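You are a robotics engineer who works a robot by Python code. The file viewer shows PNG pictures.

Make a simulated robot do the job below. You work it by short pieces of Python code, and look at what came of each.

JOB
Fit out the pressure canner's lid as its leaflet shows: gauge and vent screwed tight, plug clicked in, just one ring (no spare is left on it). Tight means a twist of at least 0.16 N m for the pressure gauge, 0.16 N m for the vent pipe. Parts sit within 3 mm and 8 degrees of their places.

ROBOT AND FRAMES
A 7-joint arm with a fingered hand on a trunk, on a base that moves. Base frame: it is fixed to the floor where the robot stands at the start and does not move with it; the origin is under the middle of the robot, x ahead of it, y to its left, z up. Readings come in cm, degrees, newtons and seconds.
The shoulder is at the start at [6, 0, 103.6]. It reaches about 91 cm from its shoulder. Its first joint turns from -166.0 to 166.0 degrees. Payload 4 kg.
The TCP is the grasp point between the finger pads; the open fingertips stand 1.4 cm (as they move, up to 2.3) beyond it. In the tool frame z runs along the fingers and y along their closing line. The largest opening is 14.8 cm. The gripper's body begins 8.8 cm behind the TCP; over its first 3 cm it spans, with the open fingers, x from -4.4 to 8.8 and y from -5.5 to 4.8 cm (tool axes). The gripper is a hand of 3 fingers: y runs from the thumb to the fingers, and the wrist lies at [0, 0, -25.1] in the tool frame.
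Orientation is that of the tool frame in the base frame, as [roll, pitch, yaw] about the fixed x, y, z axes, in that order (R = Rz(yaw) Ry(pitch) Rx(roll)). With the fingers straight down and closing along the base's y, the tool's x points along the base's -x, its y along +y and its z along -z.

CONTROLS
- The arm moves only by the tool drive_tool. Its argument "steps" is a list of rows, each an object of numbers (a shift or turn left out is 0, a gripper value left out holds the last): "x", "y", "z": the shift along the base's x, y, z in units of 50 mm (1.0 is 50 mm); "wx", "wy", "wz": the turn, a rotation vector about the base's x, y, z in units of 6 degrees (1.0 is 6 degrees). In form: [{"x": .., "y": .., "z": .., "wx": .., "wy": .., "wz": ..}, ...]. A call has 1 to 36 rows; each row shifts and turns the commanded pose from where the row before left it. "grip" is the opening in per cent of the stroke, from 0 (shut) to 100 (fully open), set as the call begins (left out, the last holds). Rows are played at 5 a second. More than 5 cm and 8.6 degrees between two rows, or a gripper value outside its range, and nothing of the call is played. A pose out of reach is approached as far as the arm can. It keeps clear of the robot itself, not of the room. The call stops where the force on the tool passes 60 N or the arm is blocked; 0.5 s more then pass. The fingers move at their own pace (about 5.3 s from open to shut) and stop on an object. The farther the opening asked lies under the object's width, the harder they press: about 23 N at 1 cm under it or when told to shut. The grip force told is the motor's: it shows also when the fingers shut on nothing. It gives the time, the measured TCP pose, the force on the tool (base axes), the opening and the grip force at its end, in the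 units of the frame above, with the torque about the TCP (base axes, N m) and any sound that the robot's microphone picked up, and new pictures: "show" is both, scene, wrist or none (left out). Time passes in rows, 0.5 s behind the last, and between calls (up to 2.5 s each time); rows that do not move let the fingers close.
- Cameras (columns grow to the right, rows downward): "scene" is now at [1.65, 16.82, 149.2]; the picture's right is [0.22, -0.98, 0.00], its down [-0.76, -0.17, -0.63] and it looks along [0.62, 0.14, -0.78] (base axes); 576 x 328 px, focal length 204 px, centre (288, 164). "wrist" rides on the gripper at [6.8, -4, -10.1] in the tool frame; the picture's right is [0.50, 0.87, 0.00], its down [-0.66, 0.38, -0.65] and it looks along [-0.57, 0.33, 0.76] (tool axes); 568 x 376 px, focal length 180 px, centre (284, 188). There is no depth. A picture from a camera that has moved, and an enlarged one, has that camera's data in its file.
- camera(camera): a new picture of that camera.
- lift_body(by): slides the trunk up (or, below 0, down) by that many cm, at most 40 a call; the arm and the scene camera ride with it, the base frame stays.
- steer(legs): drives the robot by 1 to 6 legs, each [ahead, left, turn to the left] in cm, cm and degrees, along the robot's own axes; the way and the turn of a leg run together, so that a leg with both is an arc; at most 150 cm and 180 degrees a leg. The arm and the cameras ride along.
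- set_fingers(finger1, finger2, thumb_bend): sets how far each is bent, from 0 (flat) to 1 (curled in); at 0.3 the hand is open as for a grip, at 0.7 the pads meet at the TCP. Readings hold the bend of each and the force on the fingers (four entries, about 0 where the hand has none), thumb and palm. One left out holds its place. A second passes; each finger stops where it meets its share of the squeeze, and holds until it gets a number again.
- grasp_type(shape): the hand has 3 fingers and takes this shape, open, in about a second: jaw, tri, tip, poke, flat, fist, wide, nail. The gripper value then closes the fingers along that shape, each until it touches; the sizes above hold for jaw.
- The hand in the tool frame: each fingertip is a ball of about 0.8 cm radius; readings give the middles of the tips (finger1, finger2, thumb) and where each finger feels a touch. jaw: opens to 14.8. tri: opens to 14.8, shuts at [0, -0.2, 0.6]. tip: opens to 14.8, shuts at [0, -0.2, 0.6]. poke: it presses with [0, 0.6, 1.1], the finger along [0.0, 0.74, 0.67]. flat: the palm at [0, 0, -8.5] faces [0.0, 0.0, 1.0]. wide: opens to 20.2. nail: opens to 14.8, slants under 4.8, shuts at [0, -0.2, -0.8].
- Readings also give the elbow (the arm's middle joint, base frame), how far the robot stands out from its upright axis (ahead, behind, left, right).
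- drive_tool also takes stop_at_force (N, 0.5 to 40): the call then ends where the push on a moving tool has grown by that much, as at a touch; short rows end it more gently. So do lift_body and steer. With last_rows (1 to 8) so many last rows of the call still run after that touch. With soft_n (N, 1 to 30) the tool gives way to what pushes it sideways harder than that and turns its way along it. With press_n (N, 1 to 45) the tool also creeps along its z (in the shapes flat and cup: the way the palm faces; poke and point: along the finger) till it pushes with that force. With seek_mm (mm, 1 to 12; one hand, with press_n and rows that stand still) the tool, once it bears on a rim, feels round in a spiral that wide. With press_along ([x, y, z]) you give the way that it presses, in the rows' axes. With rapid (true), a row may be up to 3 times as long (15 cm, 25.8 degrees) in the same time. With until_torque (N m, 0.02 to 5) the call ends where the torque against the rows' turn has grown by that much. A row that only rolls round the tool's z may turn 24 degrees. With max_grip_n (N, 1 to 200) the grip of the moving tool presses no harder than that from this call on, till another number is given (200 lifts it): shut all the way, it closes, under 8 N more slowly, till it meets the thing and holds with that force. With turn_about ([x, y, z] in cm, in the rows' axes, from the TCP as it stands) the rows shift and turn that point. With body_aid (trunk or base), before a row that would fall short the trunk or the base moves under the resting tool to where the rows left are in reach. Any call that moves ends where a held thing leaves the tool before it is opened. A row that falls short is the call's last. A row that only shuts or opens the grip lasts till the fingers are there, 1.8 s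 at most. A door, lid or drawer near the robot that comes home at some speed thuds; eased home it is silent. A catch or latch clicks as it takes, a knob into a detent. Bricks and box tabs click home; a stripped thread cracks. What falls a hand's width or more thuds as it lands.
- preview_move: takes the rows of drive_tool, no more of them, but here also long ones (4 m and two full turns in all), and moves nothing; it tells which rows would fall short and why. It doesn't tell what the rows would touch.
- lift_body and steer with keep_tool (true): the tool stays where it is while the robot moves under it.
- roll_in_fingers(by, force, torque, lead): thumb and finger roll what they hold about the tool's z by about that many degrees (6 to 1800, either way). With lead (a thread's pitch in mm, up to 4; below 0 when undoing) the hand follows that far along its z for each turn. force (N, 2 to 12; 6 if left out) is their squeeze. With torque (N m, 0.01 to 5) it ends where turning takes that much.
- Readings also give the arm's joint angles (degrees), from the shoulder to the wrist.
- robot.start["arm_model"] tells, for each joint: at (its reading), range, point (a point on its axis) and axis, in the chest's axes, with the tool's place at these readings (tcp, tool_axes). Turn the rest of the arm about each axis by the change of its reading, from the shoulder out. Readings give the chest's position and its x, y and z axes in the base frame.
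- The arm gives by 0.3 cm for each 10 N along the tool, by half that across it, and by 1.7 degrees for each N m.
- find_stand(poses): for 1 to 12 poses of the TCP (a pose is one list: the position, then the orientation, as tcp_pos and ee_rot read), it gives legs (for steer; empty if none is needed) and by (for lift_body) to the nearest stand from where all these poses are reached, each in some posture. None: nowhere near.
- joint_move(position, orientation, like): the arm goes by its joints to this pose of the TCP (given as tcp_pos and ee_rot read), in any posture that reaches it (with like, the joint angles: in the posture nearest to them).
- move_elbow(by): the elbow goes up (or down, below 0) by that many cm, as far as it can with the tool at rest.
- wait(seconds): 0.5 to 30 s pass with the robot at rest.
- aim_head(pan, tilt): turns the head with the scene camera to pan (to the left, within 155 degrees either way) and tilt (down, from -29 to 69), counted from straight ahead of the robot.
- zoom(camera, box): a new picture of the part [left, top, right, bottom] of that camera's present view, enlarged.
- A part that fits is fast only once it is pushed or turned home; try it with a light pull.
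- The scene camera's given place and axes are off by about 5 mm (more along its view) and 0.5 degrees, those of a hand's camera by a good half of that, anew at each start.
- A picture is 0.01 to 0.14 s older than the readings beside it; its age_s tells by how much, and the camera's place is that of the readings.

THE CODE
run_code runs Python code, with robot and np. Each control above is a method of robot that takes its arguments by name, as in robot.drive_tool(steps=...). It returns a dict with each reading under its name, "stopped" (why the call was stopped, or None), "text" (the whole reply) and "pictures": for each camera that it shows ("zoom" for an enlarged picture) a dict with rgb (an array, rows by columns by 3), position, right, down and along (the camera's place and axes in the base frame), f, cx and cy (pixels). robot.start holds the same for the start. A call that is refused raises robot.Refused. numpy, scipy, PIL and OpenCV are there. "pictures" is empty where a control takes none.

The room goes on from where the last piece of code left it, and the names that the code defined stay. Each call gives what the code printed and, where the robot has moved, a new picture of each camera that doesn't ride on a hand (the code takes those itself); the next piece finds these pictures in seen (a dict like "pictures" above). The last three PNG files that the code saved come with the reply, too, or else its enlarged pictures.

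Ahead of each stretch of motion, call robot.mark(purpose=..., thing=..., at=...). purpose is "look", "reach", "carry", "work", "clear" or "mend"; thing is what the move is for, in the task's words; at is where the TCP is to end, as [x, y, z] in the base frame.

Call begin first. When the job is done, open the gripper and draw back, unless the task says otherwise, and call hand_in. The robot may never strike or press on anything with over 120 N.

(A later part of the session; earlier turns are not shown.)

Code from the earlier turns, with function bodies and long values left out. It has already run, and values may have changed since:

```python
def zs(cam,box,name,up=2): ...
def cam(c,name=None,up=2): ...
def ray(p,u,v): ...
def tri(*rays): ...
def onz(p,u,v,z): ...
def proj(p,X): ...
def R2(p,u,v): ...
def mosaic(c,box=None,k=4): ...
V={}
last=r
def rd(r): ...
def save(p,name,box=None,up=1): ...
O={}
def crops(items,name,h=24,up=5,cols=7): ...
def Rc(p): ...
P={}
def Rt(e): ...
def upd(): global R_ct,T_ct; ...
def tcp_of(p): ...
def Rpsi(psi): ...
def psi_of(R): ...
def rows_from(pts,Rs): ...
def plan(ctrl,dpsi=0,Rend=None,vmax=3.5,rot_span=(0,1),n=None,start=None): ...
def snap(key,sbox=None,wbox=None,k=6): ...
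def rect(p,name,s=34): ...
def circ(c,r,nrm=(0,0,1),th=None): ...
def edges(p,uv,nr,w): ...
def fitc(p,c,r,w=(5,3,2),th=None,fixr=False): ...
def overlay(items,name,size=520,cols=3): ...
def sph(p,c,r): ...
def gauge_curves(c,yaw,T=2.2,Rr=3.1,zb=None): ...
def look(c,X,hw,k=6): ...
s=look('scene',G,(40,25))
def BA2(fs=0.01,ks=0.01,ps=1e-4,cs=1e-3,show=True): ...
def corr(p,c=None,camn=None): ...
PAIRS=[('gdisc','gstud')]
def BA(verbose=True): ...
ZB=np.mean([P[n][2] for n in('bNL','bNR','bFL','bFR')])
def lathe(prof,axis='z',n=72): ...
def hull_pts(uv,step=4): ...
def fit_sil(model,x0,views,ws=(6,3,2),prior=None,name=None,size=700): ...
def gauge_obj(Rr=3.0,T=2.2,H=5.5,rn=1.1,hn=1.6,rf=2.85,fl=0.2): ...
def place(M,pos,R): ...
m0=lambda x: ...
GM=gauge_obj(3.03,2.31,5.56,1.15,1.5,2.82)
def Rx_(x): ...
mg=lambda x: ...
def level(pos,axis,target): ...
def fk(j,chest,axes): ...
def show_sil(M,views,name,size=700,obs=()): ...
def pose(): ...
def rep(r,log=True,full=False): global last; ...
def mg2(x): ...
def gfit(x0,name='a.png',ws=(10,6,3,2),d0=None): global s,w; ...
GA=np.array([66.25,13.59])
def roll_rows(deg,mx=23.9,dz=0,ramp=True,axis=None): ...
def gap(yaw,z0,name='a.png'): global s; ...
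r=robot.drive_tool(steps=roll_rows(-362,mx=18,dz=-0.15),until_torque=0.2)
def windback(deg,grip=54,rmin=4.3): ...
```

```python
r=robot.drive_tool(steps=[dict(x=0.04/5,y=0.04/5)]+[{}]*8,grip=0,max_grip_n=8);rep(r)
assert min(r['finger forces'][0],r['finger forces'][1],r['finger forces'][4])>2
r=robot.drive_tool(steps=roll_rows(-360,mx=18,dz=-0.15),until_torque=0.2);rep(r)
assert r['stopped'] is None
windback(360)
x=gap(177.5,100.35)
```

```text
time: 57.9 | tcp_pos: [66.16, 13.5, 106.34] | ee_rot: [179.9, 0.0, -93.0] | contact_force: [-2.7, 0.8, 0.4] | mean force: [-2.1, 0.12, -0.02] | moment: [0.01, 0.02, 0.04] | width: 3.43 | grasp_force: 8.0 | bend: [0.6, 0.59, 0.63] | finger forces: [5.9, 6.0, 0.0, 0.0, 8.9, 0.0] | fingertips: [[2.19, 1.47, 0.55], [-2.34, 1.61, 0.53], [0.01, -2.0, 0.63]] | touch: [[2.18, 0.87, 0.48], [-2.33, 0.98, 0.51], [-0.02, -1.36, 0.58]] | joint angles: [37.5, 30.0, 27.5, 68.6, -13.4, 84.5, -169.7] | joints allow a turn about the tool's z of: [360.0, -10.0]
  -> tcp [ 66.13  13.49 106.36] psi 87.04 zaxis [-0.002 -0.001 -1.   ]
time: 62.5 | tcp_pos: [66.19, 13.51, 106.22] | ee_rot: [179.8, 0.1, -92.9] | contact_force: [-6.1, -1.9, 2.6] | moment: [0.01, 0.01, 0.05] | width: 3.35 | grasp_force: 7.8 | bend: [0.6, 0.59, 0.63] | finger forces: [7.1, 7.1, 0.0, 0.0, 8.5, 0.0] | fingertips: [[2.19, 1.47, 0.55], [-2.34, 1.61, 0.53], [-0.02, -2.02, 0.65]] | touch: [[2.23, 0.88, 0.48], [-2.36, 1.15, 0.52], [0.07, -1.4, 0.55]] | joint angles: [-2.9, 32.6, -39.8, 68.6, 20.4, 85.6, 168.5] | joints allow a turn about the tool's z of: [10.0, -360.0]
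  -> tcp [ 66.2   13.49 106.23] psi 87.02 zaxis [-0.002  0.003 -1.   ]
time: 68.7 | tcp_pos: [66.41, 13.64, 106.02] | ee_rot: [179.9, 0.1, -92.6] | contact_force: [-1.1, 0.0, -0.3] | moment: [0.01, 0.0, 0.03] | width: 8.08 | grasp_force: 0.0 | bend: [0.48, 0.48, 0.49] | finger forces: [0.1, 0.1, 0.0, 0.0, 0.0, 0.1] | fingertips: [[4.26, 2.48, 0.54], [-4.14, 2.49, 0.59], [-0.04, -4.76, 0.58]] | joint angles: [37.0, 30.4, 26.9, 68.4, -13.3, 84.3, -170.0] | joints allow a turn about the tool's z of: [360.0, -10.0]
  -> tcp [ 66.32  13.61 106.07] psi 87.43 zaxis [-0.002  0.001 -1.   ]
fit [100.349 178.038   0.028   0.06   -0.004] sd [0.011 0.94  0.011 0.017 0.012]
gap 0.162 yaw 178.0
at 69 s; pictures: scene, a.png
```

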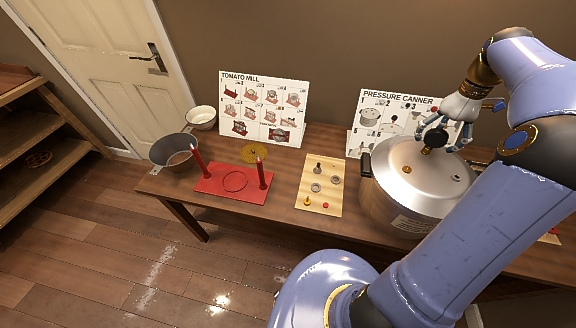

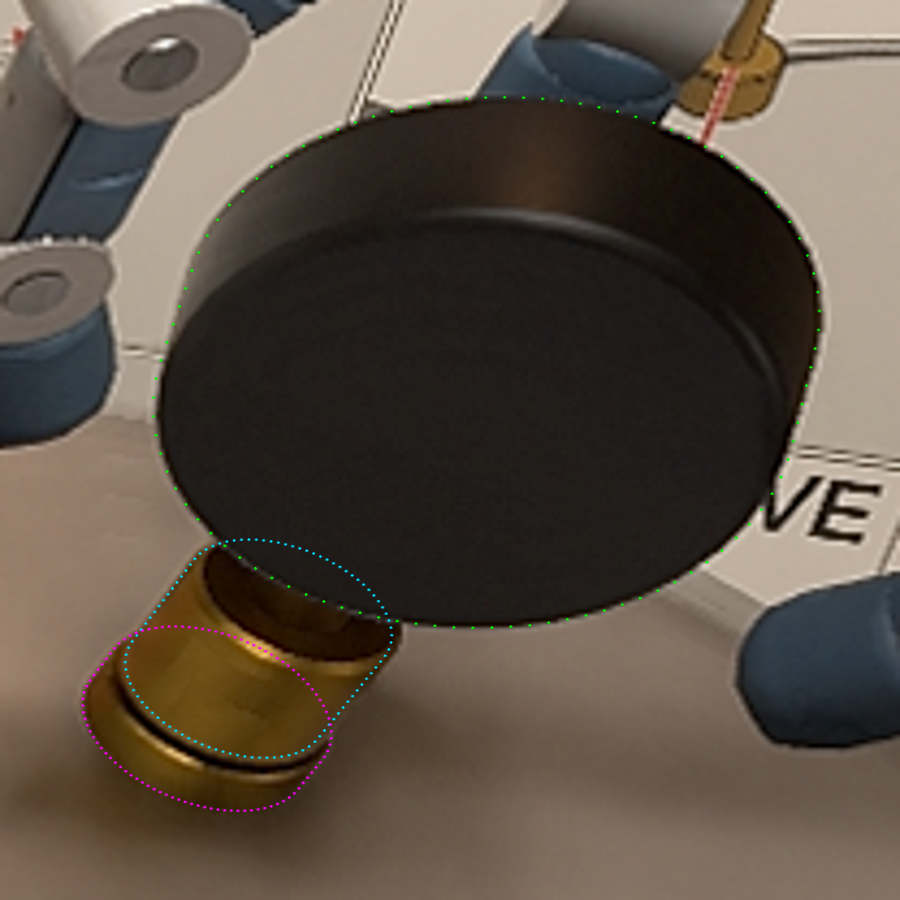

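```python
r=robot.drive_tool(steps=[dict(x=-0.03/5)]+[{}]*8,grip=0,max_grip_n=8);rep(r)
assert min(r['finger forces'][0],r['finger forces'][1],r['finger forces'][4])>2
r=robot.drive_tool(steps=roll_rows(-362,mx=10.5,dz=-0.13),until_torque=0.16);rep(r)
w=look('wrist',np.r_[GA,104],(46,62));save(w,'a.png')
```

```text
time: 72.4 | tcp_pos: [66.18, 13.46, 106.12] | ee_rot: [179.9, -0.2, -92.8] | contact_force: [-3.0, -0.7, -0.4] | mean force: [-2.82, 0.0, -0.08] | moment: [0.01, -0.01, 0.03] | width: 3.49 | grasp_force: 7.7 | bend: [0.6, 0.59, 0.64] | finger forces: [5.7, 5.9, 0.1, 0.0, 8.2, 0.0] | fingertips: [[2.33, 1.55, 0.5], [-2.54, 1.75, 0.47], [0.07, -1.85, 0.65]] | touch: [[2.35, 0.97, 0.51], [-2.52, 1.07, 0.46], [0.0, -1.44, 0.61]] | joint angles: [37.1, 30.2, 26.9, 68.8, -13.2, 84.1, -169.9] | joints allow a turn about the tool's z of: [360.0, -10.0]
  -> tcp [ 66.17  13.51 106.08] psi 87.17 zaxis [-0.002 -0.002 -1.   ]
time: 80.4 | tcp_pos: [66.1, 13.62, 106.14] | ee_rot: [179.8, 0.2, -94.3] | contact_force: [-2.4, 0.1, 0.4] | moment: [-0.01, -0.01, 0.15] | width: 3.44 | grasp_force: 7.8 | bend: [0.6, 0.59, 0.63] | finger forces: [4.6, 7.4, 0.1, 0.0, 10.1, 0.1] | fingertips: [[2.44, 1.31, 0.57], [-2.44, 1.77, 0.56], [-0.03, -2.05, 0.46]] | touch: [[2.32, 0.62, 0.65], [-2.46, 1.3, 0.5], [0.09, -1.38, 0.55]] | joint angles: [-3.5, 32.7, -40.6, 69.1, 20.9, 85.5, 169.5] | joints allow a turn about the tool's z of: [10.0, -360.0] | stopped in row 36: the torque grew by the amount asked; the commanded pose is now the measured one
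  -> tcp [ 66.09  13.55 106.04] psi 85.64 zaxis [-0.004  0.004 -1.   ]
at 80 s; pictures: scene, a.png
```

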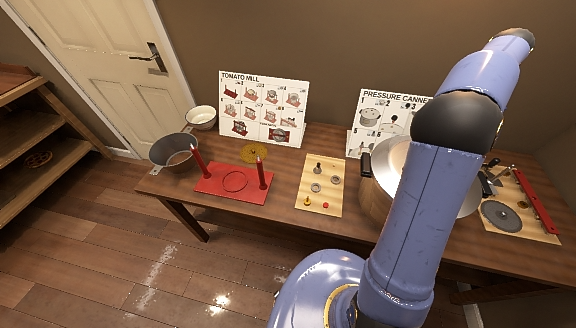

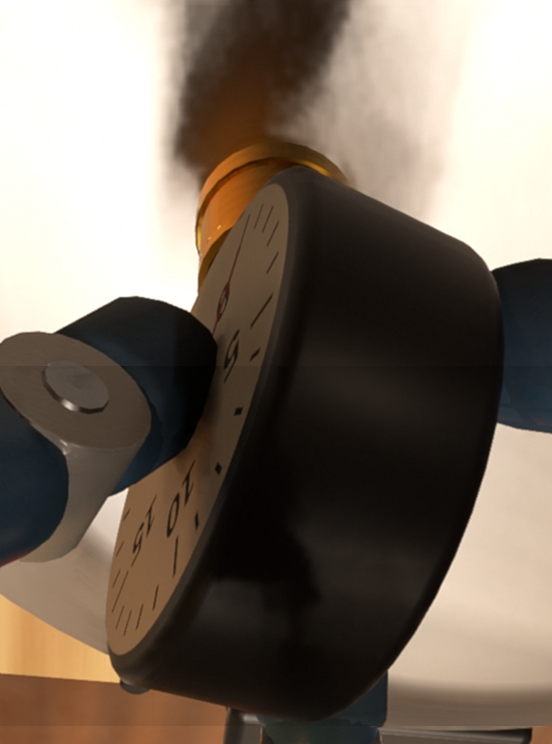

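```python
def gyaw(y0,z0,name='a.png'):
    w=look('wrist',np.r_[GA,z0+4],(48,64))
    m=lambda x:place(GM,x[:3],Rt([0,0,x[3]]))
    X,R=pose();d0=tcp_of(w)[0]-X
    x=fit_sil(m,np.r_[np.r_[GA,z0]+d0,y0],[(w,dict(disc=None,face=None))],ws=(16,10,6,3,2),name=name,size=700);return x[3]
y1=gyaw(180,100.2,None)
r=robot.drive_tool(steps=[dict(wz=-1.5/6)]*6,until_torque=0.1);rep(r)
y2=gyaw(y1-4,100.2)
```

```text
fit [ 66.333  13.505 100.211 182.295] sd [0.004 0.01  0.013 0.052]
time: 82.6 | tcp_pos: [66.09, 13.63, 106.14] | ee_rot: [179.9, 0.3, -99.1] | contact_force: [-2.7, 0.5, 0.0] | moment: [0.02, -0.01, 0.17] | width: 3.44 | grasp_force: 8.3 | bend: [0.6, 0.59, 0.63] | finger forces: [4.5, 7.7, 0.1, 0.0, 9.7, 0.0] | fingertips: [[2.46, 1.3, 0.55], [-2.44, 1.77, 0.56], [0.03, -2.07, 0.6]] | touch: [[2.27, 0.62, 0.49], [-2.41, 1.3, 0.47], [0.1, -1.4, 0.56]] | joint angles: [-7.8, 35.0, -49.0, 69.2, 26.0, 86.7, 171.2] | joints allow a turn about the tool's z of: [0.0, -360.0] | stopped in row 5: the torque grew by the amount asked; the commanded pose is now the measured one
  -> tcp [ 66.11  13.61 106.04] psi 80.89 zaxis [-0.002  0.006 -1.   ]
fit [ 66.375  13.575 100.298 178.149] sd [0.003 0.008 0.011 0.05 ]
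at 83 s; pictures: scene, a.png
```

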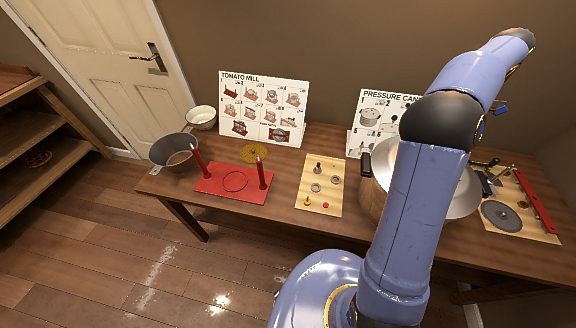

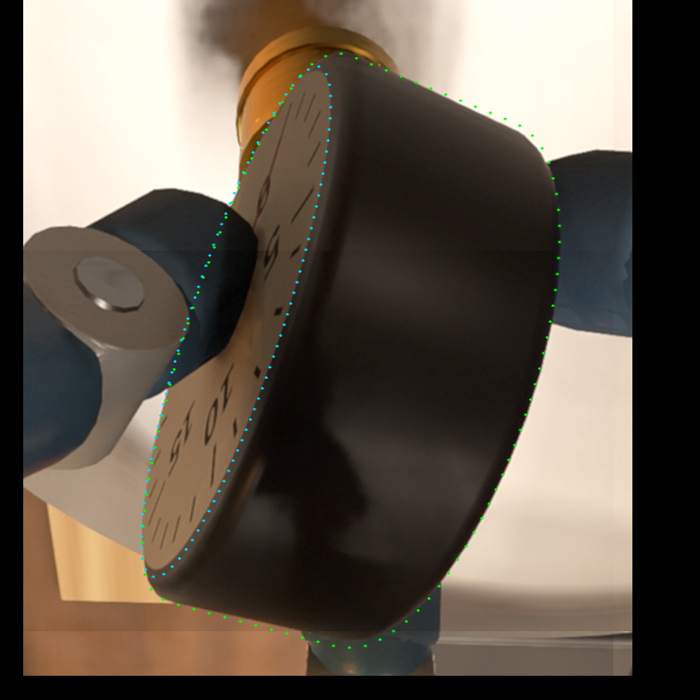

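```python
r=robot.drive_tool(steps=[{}],grip=54)
assert min(np.hypot(t[0],t[1]) for t in r['fingertips'])>4.3
r=robot.drive_tool(steps=roll_rows(187),until_torque=0.3);rep(r)
X,R=pose()
rows=plan([np.r_[GA,106.1]],Rend=Rpsi(-92),n=2)+[{}]*7
r=robot.drive_tool(steps=rows,grip=0,max_grip_n=11);rep(r)
assert min(r['finger forces'][0],r['finger forces'][1],r['finger forces'][4])>2
r=robot.drive_tool(steps=[dict(wz=-2.5/6)]*10,until_torque=0.3);rep(r)
y3=gyaw(164,100.2)
```

```text
time: 86.5 | tcp_pos: [66.14, 13.54, 105.96] | ee_rot: [179.8, 0.4, 87.8] | contact_force: [0.0, 0.3, 0.7] | moment: [0.0, 0.03, 0.0] | width: 8.03 | grasp_force: 0.0 | bend: [0.48, 0.48, 0.48] | finger forces: [0.0, 0.1, 0.0, 0.1, 0.0, 0.1] | fingertips: [[4.1, 2.38, 0.61], [-4.23, 2.36, 0.46], [0.01, -4.81, 0.58]] | joint angles: [12.9, 28.0, -11.9, 70.0, 5.3, 82.4, -2.7] | joints allow a turn about the tool's z of: [190.0, -180.0]
  -> tcp [ 66.06  13.49 105.92] psi -92.18 zaxis [ 0.004 -0.006 -1.   ]
time: 88.7 | tcp_pos: [66.29, 13.56, 106.27] | ee_rot: [-179.9, -0.1, 87.6] | contact_force: [-0.8, -0.5, 1.0] | mean force: [0.6, 0.07, 0.14] | moment: [-0.01, -0.01, 0.0] | width: 3.99 | grasp_force: 4.1 | bend: [0.54, 0.54, 0.64] | finger forces: [0.7, 0.2, 0.0, 0.0, 1.3, 0.1] | fingertips: [[3.18, 1.95, 0.58], [-3.27, 1.87, 0.61], [0.07, -1.89, 0.57]] | touch: [[2.95, 1.19, 0.59], -, [-0.01, -1.2, 0.61]] | joint angles: [13.3, 28.8, -11.8, 68.2, 5.8, 83.6, -2.7] | joints allow a turn about the tool's z of: [190.0, -180.0]
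  -> tcp [ 66.28  13.53 106.22] psi -92.38 zaxis [-0.001  0.003 -1.   ]
Traceback (most recent call last):
  File "code45", line 8, in <module>
    assert min(r['finger forces'][0],r['finger forces'][1],r['finger forces'][4])>2
           ^^^^^^^^^^^^^^^^^^^^^^^^^^^^^^^^^^^^^^^^^^^^^^^^^^^^^^^^^^^^^^^^^^^^^^^^
AssertionError
at 89 s; pictures: scene
```

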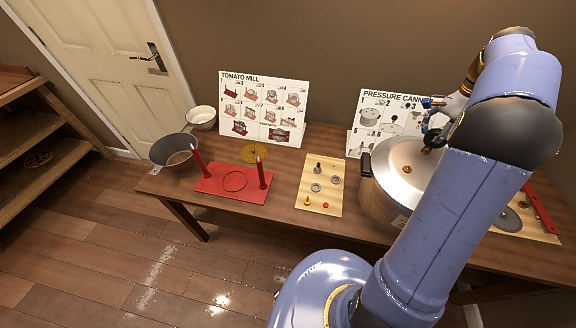

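```python
r=robot.drive_tool(steps=[{}]*2);rep(r)
assert min(r['finger forces'][0],r['finger forces'][1],r['finger forces'][4])>2
r=robot.drive_tool(steps=[dict(wz=-2.5/6)]*10,until_torque=0.3);rep(r)
y3=gyaw(163,100.2)
```

```text
time: 89.6 | tcp_pos: [66.47, 13.51, 106.11] | ee_rot: [-179.9, -0.1, 87.6] | contact_force: [2.1, 0.0, 0.4] | mean force: [1.41, -0.26, 0.18] | moment: [0.0, 0.05, -0.02] | width: 3.41 | grasp_force: 10.6 | bend: [0.6, 0.59, 0.64] | finger forces: [7.5, 7.0, 0.0, 0.0, 12.4, 0.0] | fingertips: [[2.34, 1.69, 0.47], [-2.33, 1.64, 0.38], [0.07, -1.8, 0.53]] | touch: [[2.26, 1.12, 0.49], [-2.21, 1.11, 0.45], [0.07, -1.31, 0.65]] | joint angles: [13.3, 28.9, -11.8, 68.2, 5.8, 83.6, -2.7] | joints allow a turn about the tool's z of: [190.0, -180.0]
  -> tcp [ 66.35  13.52 106.14] psi -92.36 zaxis [-0.001  0.001 -1.   ]
time: 91.7 | tcp_pos: [66.52, 13.4, 106.23] | ee_rot: [179.9, 0.1, 77.9] | contact_force: [2.9, -2.5, 0.1] | moment: [-0.01, 0.02, 0.2] | width: 3.27 | grasp_force: 11.2 | bend: [0.59, 0.59, 0.64] | finger forces: [6.9, 10.2, 0.1, 0.1, 14.3, 0.1] | fingertips: [[2.46, 1.45, 0.55], [-2.22, 1.79, 0.46], [0.05, -1.88, 0.6]] | touch: [[2.43, 0.77, 0.52], [-2.31, 1.25, 0.47], [0.0, -1.46, 0.64]] | joint angles: [12.1, 29.1, -13.6, 67.9, 6.5, 83.8, 6.6] | joints allow a turn about the tool's z of: [180.0, -190.0] | stopped in row 5: the torque grew by the amount asked; the commanded pose is now the measured one
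  -> tcp [ 66.44  13.5  106.2 ] psi -102.13 zaxis [ 0.001 -0.002 -1.   ]
fit [ 66.172  13.746 100.423 172.563] sd [0.007 0.014 0.014 0.156]
at 92 s; pictures: scene, a.png
```

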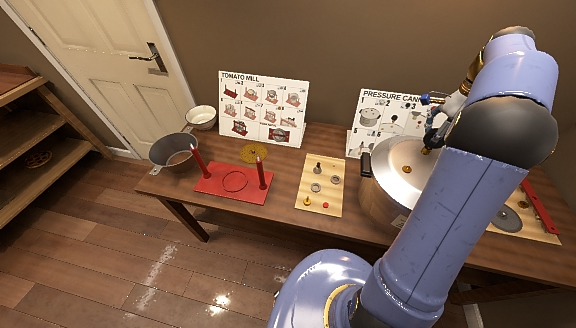

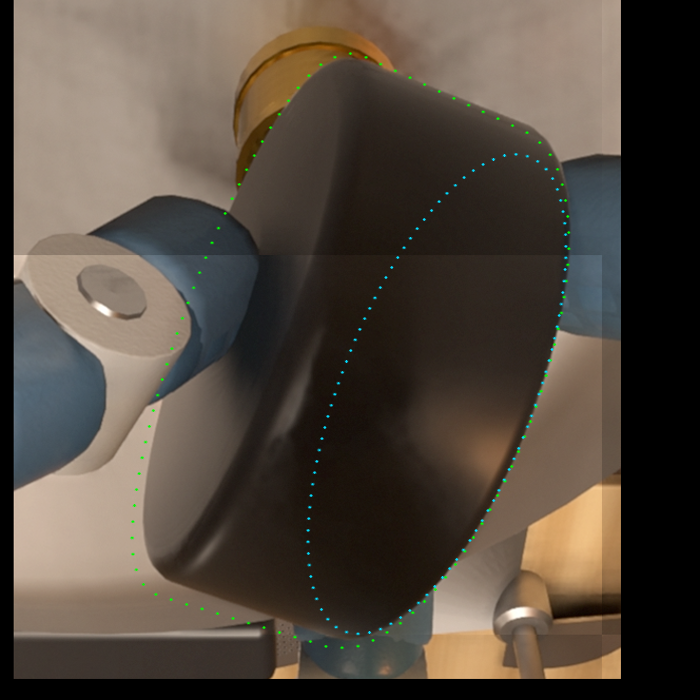

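```python
r=robot.drive_tool(steps=[dict(wz=-0.7/6)]*4+[{}]*2,until_torque=0.14);rep(r)
w=look('wrist',np.r_[GA,104],(52,66))
X,R=pose()
x=fit_sil(lambda x:place(GM,x[:3],Rt([0,0,x[3]])),np.r_[GA,100.2,175],[(w,dict(disc=None))],ws=(16,10,6,3,2),name='a.png',size=700)
```

```text
time: 93.9 | tcp_pos: [66.54, 13.39, 106.23] | ee_rot: [-179.7, 0.2, 75.4] | contact_force: [0.8, -2.6, 0.3] | mean force: [1.41, -2.61, 0.03] | moment: [0.03, 0.05, 0.29] | width: 3.3 | grasp_force: 10.4 | bend: [0.6, 0.59, 0.64] | finger forces: [5.7, 11.7, 0.1, 0.0, 15.7, 0.1] | fingertips: [[2.49, 1.33, 0.6], [-2.22, 1.79, 0.46], [0.05, -1.88, 0.6]] | touch: [[2.43, 0.67, 0.51], [-2.27, 1.23, 0.5], [0.15, -1.4, 0.57]] | joint angles: [12.0, 29.4, -14.0, 67.5, 6.8, 84.2, 8.9] | joints allow a turn about the tool's z of: [180.0, -200.0]
  -> tcp [ 66.44  13.46 106.17] psi -104.63 zaxis [-0.005 -0.002 -1.   ]
fit [ 66.181  13.718 100.213 172.136] sd [0.006 0.01  0.015 0.104]
at 94 s; pictures: scene, a.png
```

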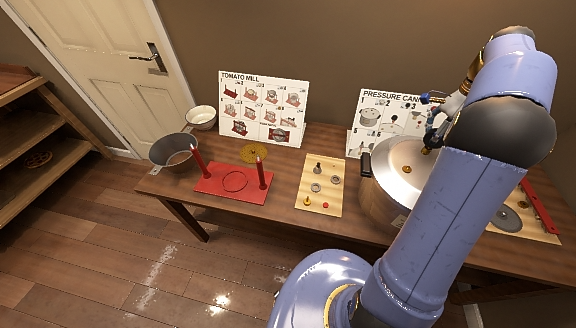

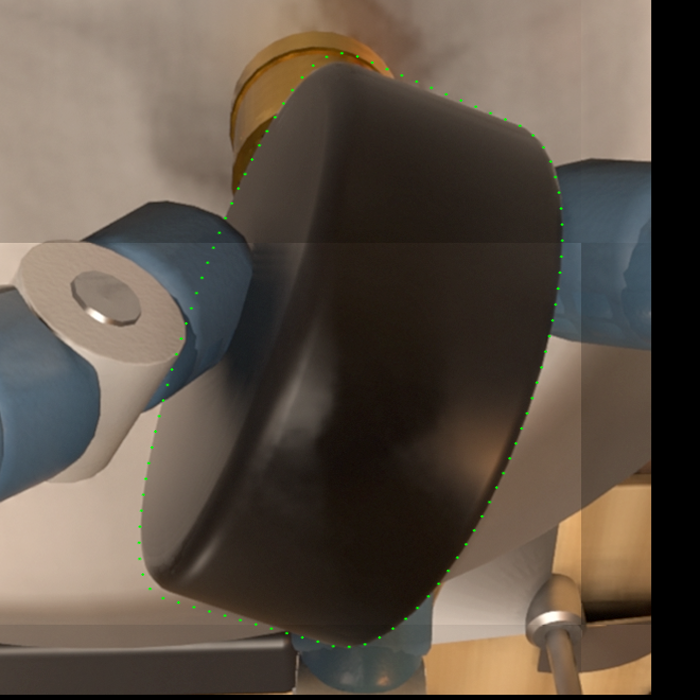

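```python
cr=lambda k,u,v:ray(corr(V[k]),u,v)
print('handle near',tri(cr('s1',1088,678),cr('w1',1692,566)),'far',tri(cr('s1',1094,555),cr('w1',1562,733)))
X4,R4=tcp_of(V['w4'])
for nm,a,b in(('knuckle pin',(855/2,256/2),(1035/.6,565/.6)),('distal pin',(711/2,313/2),(857/.6,484/.6))):
    q,e=tri(cr('s4',*a),cr('w4',*b));t=R4.T@(q-X4);print(nm,t,e,'radial',t[:2]@[.866,.5])
vs=['s0','s1','w0','w1']
def plug_obj(r=1.05,h=1.0,ch_=0.15): return dict(head=lathe([(r-ch_,0),(r,-ch_),(r,-h+ch_),(r-ch_,-h)]),top=lathe([(r-ch_,0)]))
xp=fit_sil(lambda x:place(plug_obj(*x[3:]),x[:3],np.eye(3)),np.r_[P['plug'],1.05,1.1,.15],[(V[k],dict(head=None,top=None)) for k in vs],ws=(4,3,2),name='a.png',size=380)
def vent_obj(r=1.4,h=1.5,rp=0.35,H=5.0): return dict(nut=lathe([(r-.04,0),(r,.04),(r,h-.04),(r-.04,h)]),top=lathe([(r-.04,h)]),pipe=lathe([(rp,h),(rp,H-.1),(rp-.08,H)]))
xv=fit_sil(lambda x:place(vent_obj(*x[3:]),x[:3],np.eye(3)),np.r_[P['vent'][:2],ZB,1.4,1.5,.35,5.05],[(V[k],dict(nut=None,top=None,pipe=None)) for k in vs],ws=(4,3,2),name='b.png',size=450)
def wt_obj(rf=1.8,hf=0.4,rb=1.05,hb=3.0,rk=0.75,H=5.1): return dict(fl=lathe([(rf,0),(rf,hf)]),ft=lathe([(rf,hf)]),body=lathe([(rb,hf),(rb,hb-.15),(rb-.15,hb)]),knob=lathe([(rk,hb),(rk,H-.15),(rk-.15,H)]))
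xw=fit_sil(lambda x:place(wt_obj(*x[3:]),x[:3],np.eye(3)),np.r_[P['weight'][:2],ZB,1.85,.4,1.1,3.0,.75,5.1],[(V[k],dict(fl=None,ft=None,body=None,knob=None)) for k in vs+['w2']],ws=(5,3,2),name='c.png',size=450)
```

```text
handle near (array([51.268, 28.719, 95.325]), [0.245, 0.245]) far (array([59.328, 31.249, 95.909]), [0.039, 0.039])
knuckle pin [ 3.939  2.411 -3.541] [0.294, 0.294] radial 4.61666206453533
distal pin [ 2.538  1.61  -0.363] [0.241, 0.241] radial 3.002877378510401
fit [43.728 35.07  78.789  1.079  1.204  0.175] sd [0.005 0.007 0.011 0.005 0.017 0.007]
fit [41.373 41.829 77.037  1.375  1.542  0.387  5.059] sd [0.004 0.006 0.018 0.004 0.02  0.004 0.026]
fit [57.676 45.382 77.097  1.911  0.444  1.089  3.034  0.789  5.092] sd [0.001 0.001 0.011 0.001 0.014 0.002 0.016 0.002 0.016]
at 94 s; pictures: a.png, b.png, c.png
```

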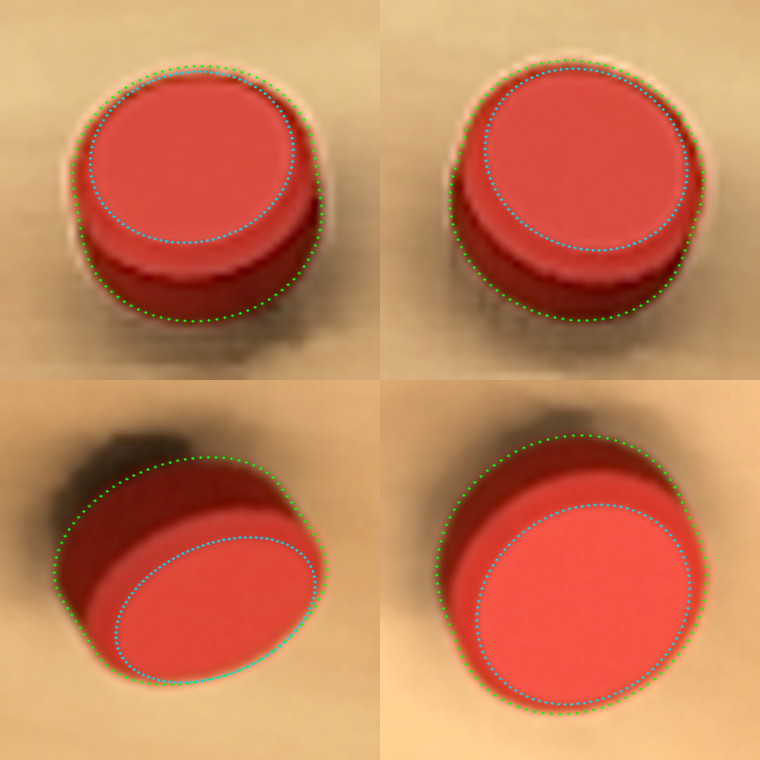

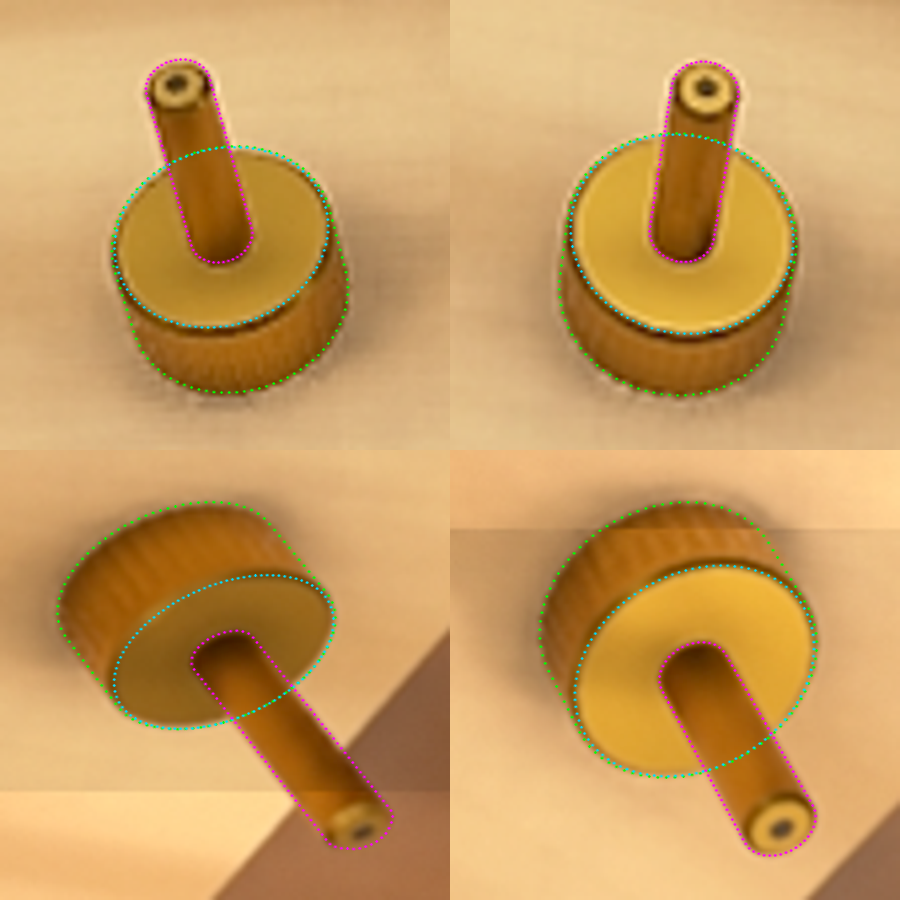

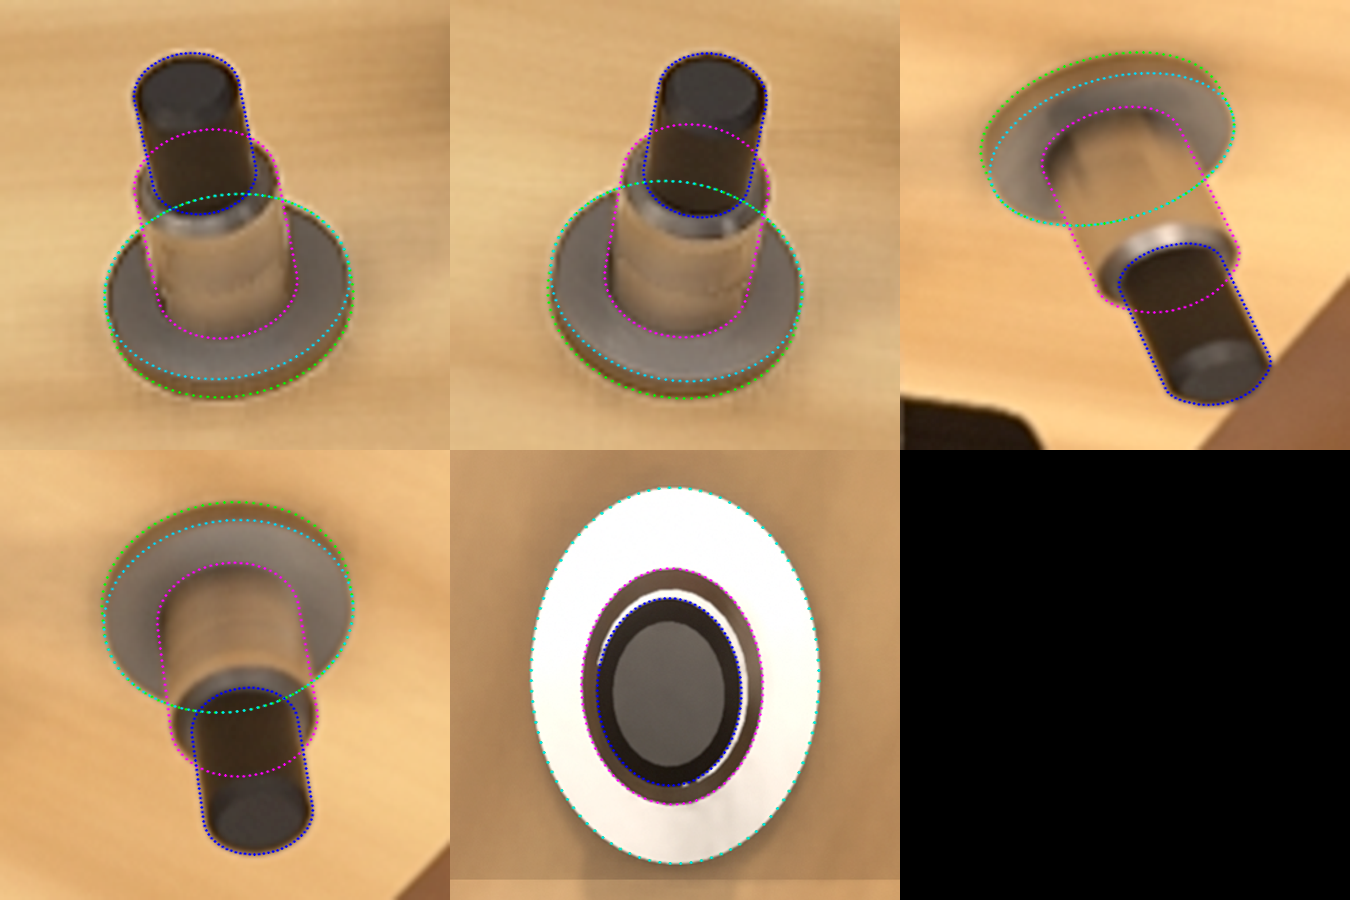

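```python
PL=np.array([43.735,35.075,78.8]);ZB=77.03
X,R=pose()
robot.mark(purpose='clear',thing='pressure gauge',at=[66.3,13.6,106.2])
r=robot.drive_tool(steps=[dict(wz=0.5)]*2+[{}]*3,grip=48);rep(r)
assert max(r['finger forces'])<0.5
X,R=pose()
rows=plan([[X[0],X[1],120],[52,28,120],[PL[0],PL[1],112],[PL[0],PL[1],100],[PL[0],PL[1],85]],dpsi=-75-psi_of(R),Rend=Rpsi(-75),rot_span=(0.25,0.9),vmax=4)
print(plan.pts.round(1));t=robot.preview_move(steps=rows)['text'];print(t);assert t.startswith('every')
robot.mark(purpose='reach',thing='plug',at=[43.7,35.1,85])
rep(robot.drive_tool(steps=rows))
V['w6']=mosaic('wrist',[170,20,430,260],6);V['w6']['read']=rd(last);save(V['w6'],'a.png',up=0.7)
x=gap(172,100.2,'b.png');s_g=s
```

```text
time: 95.4 | tcp_pos: [66.5, 13.66, 106.16] | ee_rot: [-179.9, -0.1, 80.7] | contact_force: [-0.4, -0.6, 0.1] | mean force: [0.64, -0.33, 0.29] | moment: [0.02, -0.01, 0.04] | width: 7.36 | grasp_force: 0.1 | bend: [0.48, 0.5, 0.51] | finger forces: [0.1, 0.1, 0.1, 0.0, 0.0, 0.0] | fingertips: [[4.24, 2.4, 0.59], [-3.99, 2.31, 0.59], [0.05, -4.3, 0.47]] | joint angles: [12.5, 29.0, -13.0, 68.1, 6.4, 83.6, 3.9] | joints allow a turn about the tool's z of: [180.0, -190.0]
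  -> tcp [ 66.41  13.62 106.16] psi -99.28 zaxis [-0.     0.002 -1.   ]
[[ 66.4  13.6 106.2]
 [ 66.4  13.6 106.6]
 [ 66.3  13.7 107.7]
 [ 66.   14.  109.6]
 [ 65.   15.  112. ]
 [ 63.1  16.9 114.3]
 [ 60.5  19.4 115.6]
 [ 57.7  22.1 116. ]
 [ 54.9  24.8 115.4]
 [ 52.2  27.3 114.1]
 [ 49.8  29.6 112.1]
 [ 47.7  31.5 109.3]
 [ 46.1  32.9 106.1]
 [ 45.   34.  102.5]
 [ 44.3  34.6  98.7]
 [ 43.9  34.9  94.8]
 [ 43.8  35.   91.3]
 [ 43.7  35.1  88.5]
 [ 43.7  35.1  86.6]
 [ 43.7  35.1  85.4]
 [ 43.7  35.1  85. ]]
every row is in reach
fingertips at the last pose, as now bent (base frame): [[45.0, 39.7, 84.5], [47.0, 31.7, 84.5], [39.6, 33.9, 84.5]]
time: 99.7 | tcp_pos: [43.72, 34.81, 84.91] | ee_rot: [180.0, 0.0, 104.9] | contact_force: [-0.5, -0.3, 0.9] | moment: [0.01, 0.0, 0.02] | width: 7.03 | grasp_force: 0.0 | bend: [0.51, 0.51, 0.51] | finger forces: [0.0, 0.1, 0.0, 0.0, 0.0, 0.1] | fingertips: [[3.85, 2.19, 0.57], [-3.77, 2.24, 0.56], [0.05, -4.3, 0.47]] | joint angles: [-13.2, 18.0, 2.4, 127.0, -1.3, 34.9, 20.9] | joints allow a turn about the tool's z of: [210.0, -250.0]
  -> tcp [43.71 34.81 84.87] psi -75.13 zaxis [ 0.001 -0.    -1.   ]
fit [100.134 166.924  -0.001  -0.152  -0.227] sd [0.026 2.927 0.036 0.028 0.068]
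gap 0.159 yaw 166.9
at 100 s; pictures: scene, a.png, b.png
```

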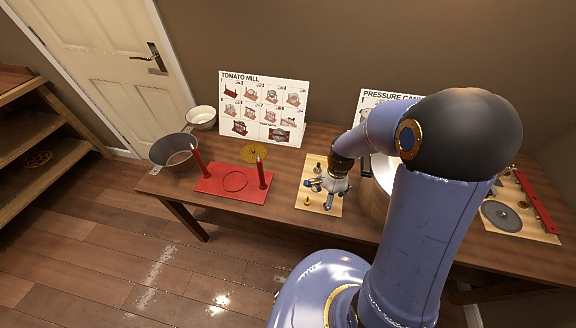

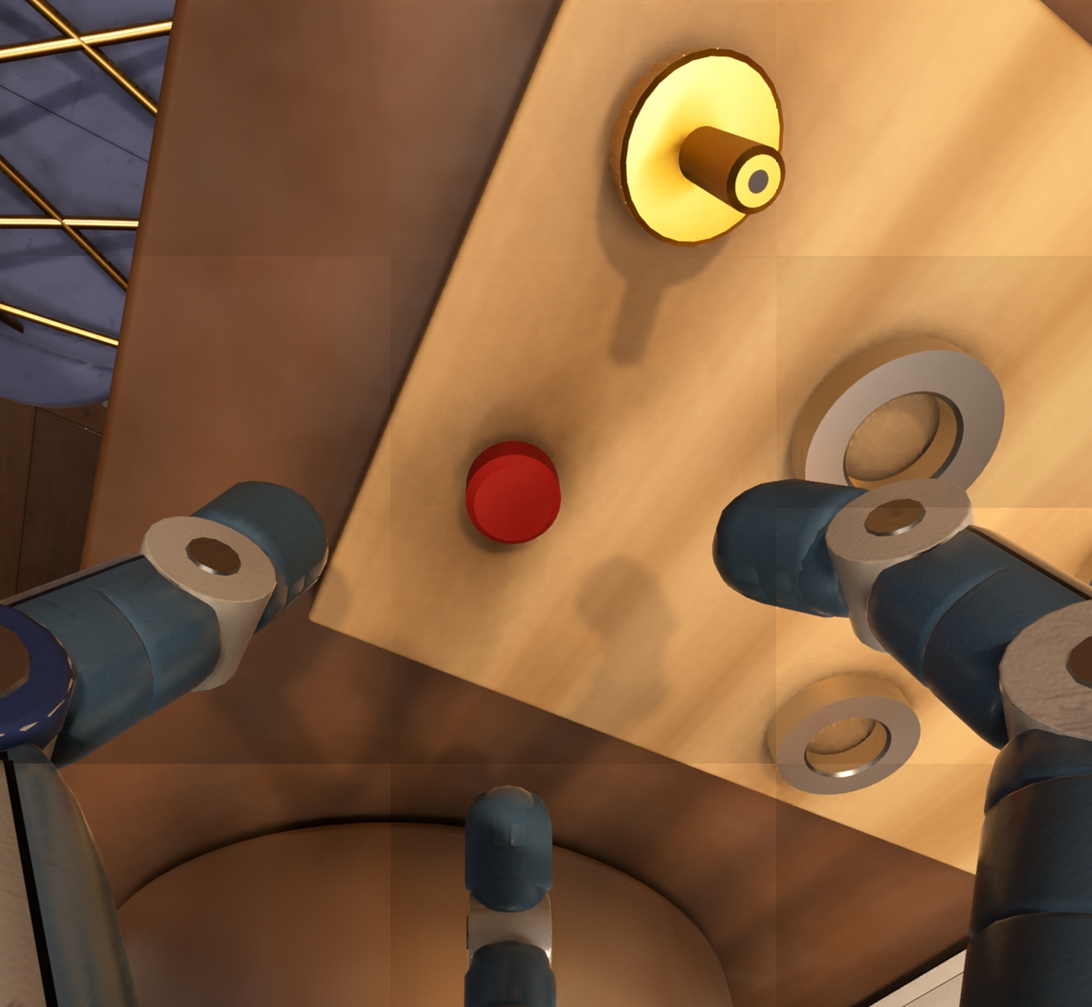

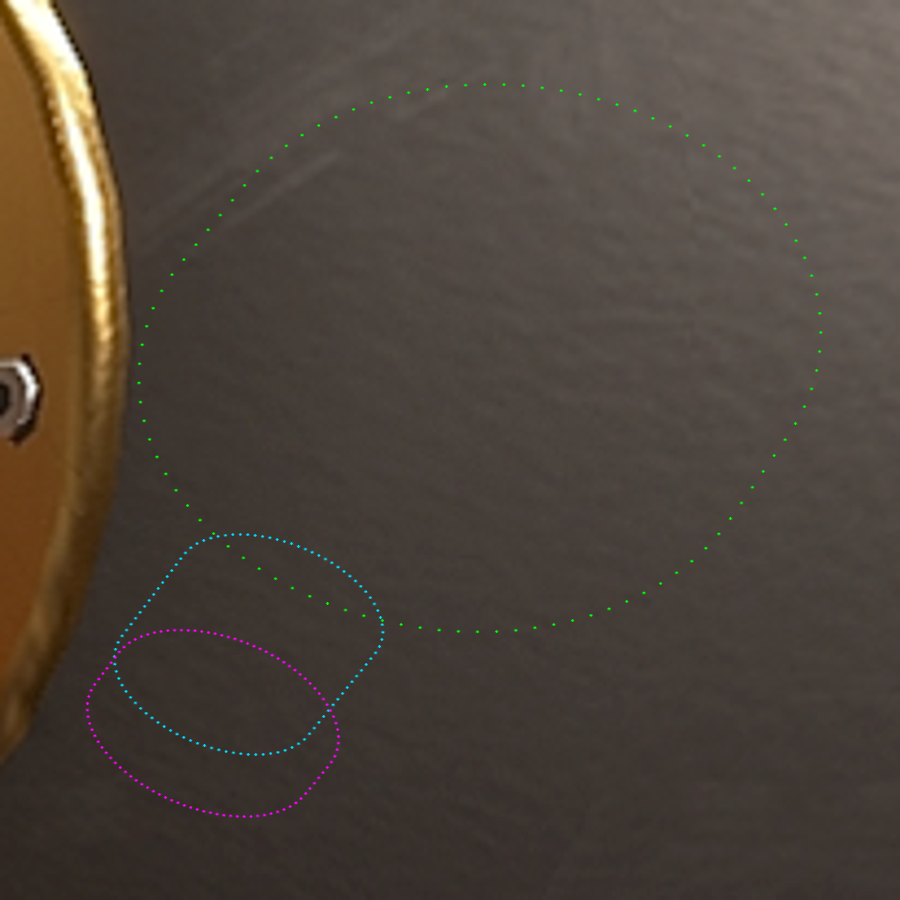

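```python
O['w6']={'vent':(758.3/.7,181.3/.7),'bNR':(308/.7,620/.7)};it=[]
for n,r0,uv0 in(('ring1',2.11,(905,443)),('ring2',2.11,(848,750)),('plug',0.9,(514,503))):
    c,r,uv,q=fitc(V['w6'],onz(corr(V['w6']),uv0[0]/.7,uv0[1]/.7,P[n][2]),r0,w=(8,4,2));print(n,c,r,uv,q);O['w6'][n]=tuple(uv);it.append(('w6',[circ(c,r)]))
O['w5']={}
for n,r0,X0 in(('sock',0.735,P['sock']),):
    c,r,uv,q=fitc(V['w5'],X0,r0,w=(10,5,2));print(n,c,r,uv,q);O['w5'][n]=tuple(uv);it.append(('w5',[circ(c,r)]))
for k in('w5','w1','w0','s0'):
    c,r,uv,q=fitc(V[k],np.r_[P['vstud'][:2],100.13],1.28,w=(8,4,2) if k=='w5' else (3,2));print(k,c,r,uv,q);O[k]['vdisc']=tuple(uv);it.append((k,[circ(c,r)]))
overlay(it,'a.png',size=380,cols=4)
PAIRS.append(('vdisc','vstud'));BA()
def plug_obj(r=1.1,h=1.0,ch_=0.2): return dict(head=lathe([(r-ch_,0),(r,-ch_),(r,-h)]),top=lathe([(r-ch_,0)]),rim=lathe([(r,-ch_)]))
xp=fit_sil(lambda x:place(plug_obj(*x[3:]),x[:3],np.eye(3)),np.r_[PL,1.08,1.0,.2],[(V[k],dict(head=None,top=None,rim=None)) for k in vs+['w6']],ws=(6,3,2),name='b.png',size=380)
```

```text
ring1 [49.103 41.87  78.042] 2.0787016726398297 [1288.786  642.299] 0.8714285714285714
ring2 [56.898 36.493 78.042] 2.0792678184036064 [1210.34  1070.126] 0.9777777777777777
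plug [43.71  35.018 78.648] 0.8954126110714523 [733.638 722.754] 0.958904109589041
sock [ 59.929   4.432 100.499] 0.7416566949867575 [611.045 174.003] 1.0
w5 [ 55.59  17.3  100.13] 1.2610672386508923 [164.18  899.797] 0.7894736842105263
w1 [ 55.612  17.19  100.13 ] 1.2723893380770719 [1267.458  478.775] 0.875
w0 [ 55.59   17.202 100.13 ] 1.296660007996901 [1013.093  691.203] 0.8160919540229885
s0 [ 55.569  17.176 100.13 ] 1.2869335600066316 [1245.889  437.381] 0.9166666666666666
cost 31.3 [] {'scene': array([ 0.427,  0.452,  0.066, -0.368,  0.49 ,  0.292]), 'wrist': array([-0.552, -0.262,  0.235, -0.104, -0.128, -0.005])} w5 [ 0.029 -0.034 -0.042  0.016  0.012  0.001]
{'bFL': [64.51, 54.22, 76.93], 'bFR': [70.24, 37.24, 76.92], 'bNL': [37.1, 45.0, 76.93], 'bNR': [42.79, 28.02, 76.93], 'dial': [62.76, 39.96, 82.5], 'gdisc': [66.24, 13.61, 100.1], 'gstud': [66.24, 13.61, 101.21], 'plug': [43.74, 35.07, 78.66], 'ring1': [49.2, 41.97, 77.99], 'ring2': [57.07, 36.55, 77.99], 'sock': [59.89, 4.31, 100.47], 'vdisc': [55.57, 17.2, 100.13], 'vent': [41.35, 41.84, 82.02], 'vstud': [55.57, 17.2, 101.2], 'weight': [57.68, 45.4, 82.02]}
fit [43.71  35.095 78.725  1.093  0.984  0.196] sd [0.002 0.002 0.005 0.002 0.01  0.003]
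at 100 s; pictures: a.png, b.png
```

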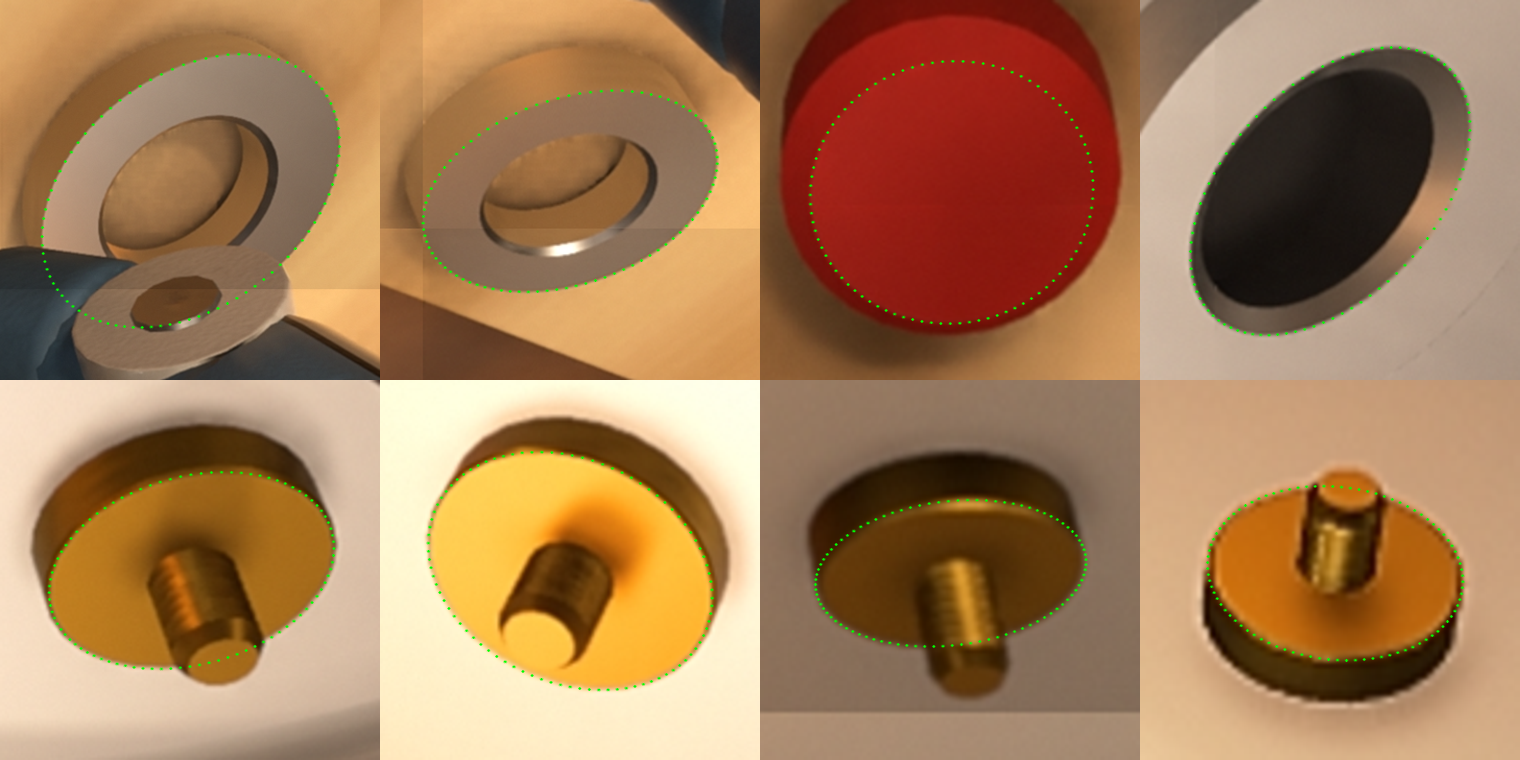

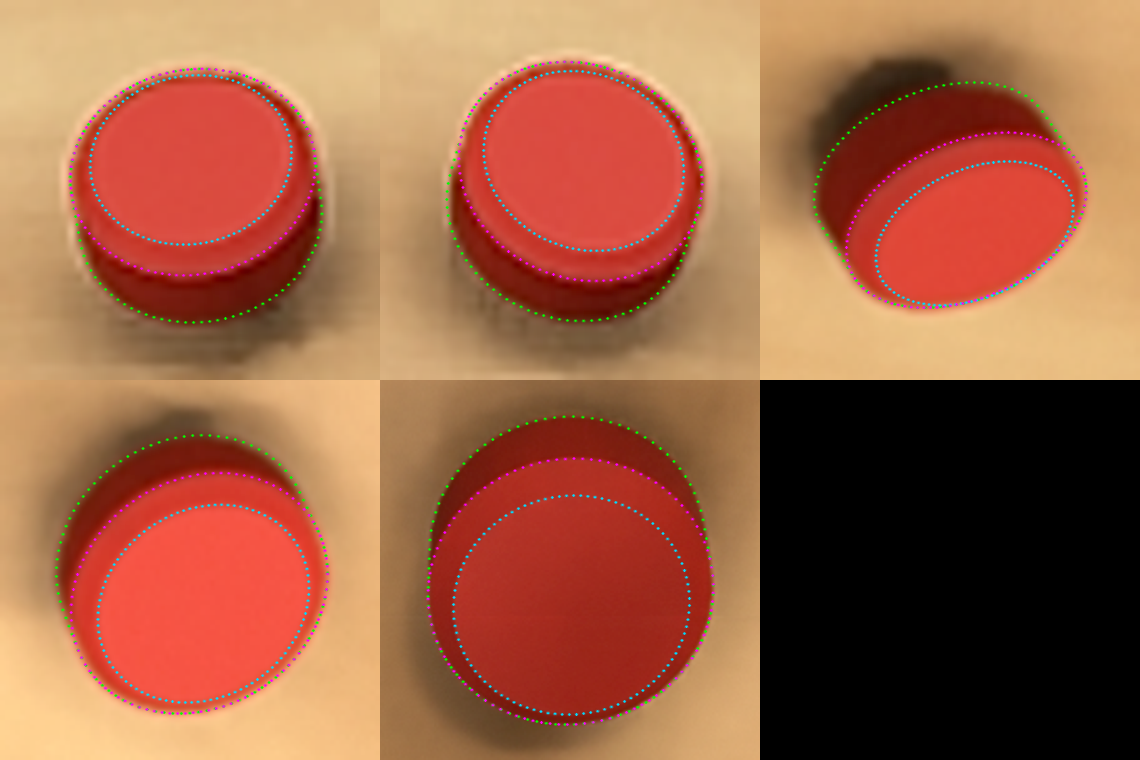

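```python
ZB=76.94;PL=xp[:3].copy();PM=plug_obj(1.095,0.99,0.2);gs=P['gstud'].copy()
T=np.r_[PL[:2],78.7]
robot.mark(purpose='reach',thing='plug',at=T.round(1).tolist())
rep(robot.drive_tool(steps=plan([T+[0,0,3],T],Rend=Rpsi(-75),vmax=1.3),grip=22))
def pfit(x0,name='a.png',ws=(12,6,3,2),tilt=False,scene=False):
    global w,s
    w=look('wrist',x0[:3],(46,30));X,R=pose();Xc,Rc_=tcp_of(w);d0=Xc-X
    m=lambda x:place(PM,x[:3],Rx_([x[3],x[4],0]))
    x=fit_sil(m,np.r_[x0[:3]+d0,0,0],[(w,dict(head=None,top=None,rim=None))],ws=ws,prior=[9,9,9]+[90 if tilt else 1e-3]*2,name=name,size=600)
    print('plug top in tool',Rc_.T@(x[:3]-Xc),'axis in tool',Rc_.T@Rx_([x[3],x[4],0])[:,2]);save(w,'b.png',up=2)
    return Rc_.T@(x[:3]-Xc),Rc_.T@Rx_([x[3],x[4],0])[:,2]
pt,pa=pfit(PL,tilt=True)
```

```text
time: 101.4 | tcp_pos: [43.83, 35.31, 78.84] | ee_rot: [179.9, -0.1, 104.8] | contact_force: [-0.2, -0.1, 0.1] | moment: [0.04, -0.03, 0.0] | width: 3.27 | grasp_force: 0.0 | bend: [0.61, 0.61, 0.61] | finger forces: [0.0, 0.0, 0.0, 0.1, 0.1, 0.0] | fingertips: [[2.09, 1.25, 0.69], [-2.12, 1.2, 0.57], [0.03, -2.39, 0.61]] | joint angles: [-14.1, 27.6, 1.9, 127.6, -2.0, 24.7, 22.0] | joints allow a turn about the tool's z of: [210.0, -250.0]
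  -> tcp [43.84 35.28 78.81] psi -75.22 zaxis [ 0.002  0.002 -1.   ]
fit [43.839 35.199 78.892  0.087  0.071] sd [0.006 0.006 0.012 0.167 0.164]
plug top in tool [-0.143 -0.056 -0.06 ] axis in tool [-0.001  0.003 -1.   ]
at 101 s; pictures: scene, a.png, b.png
```

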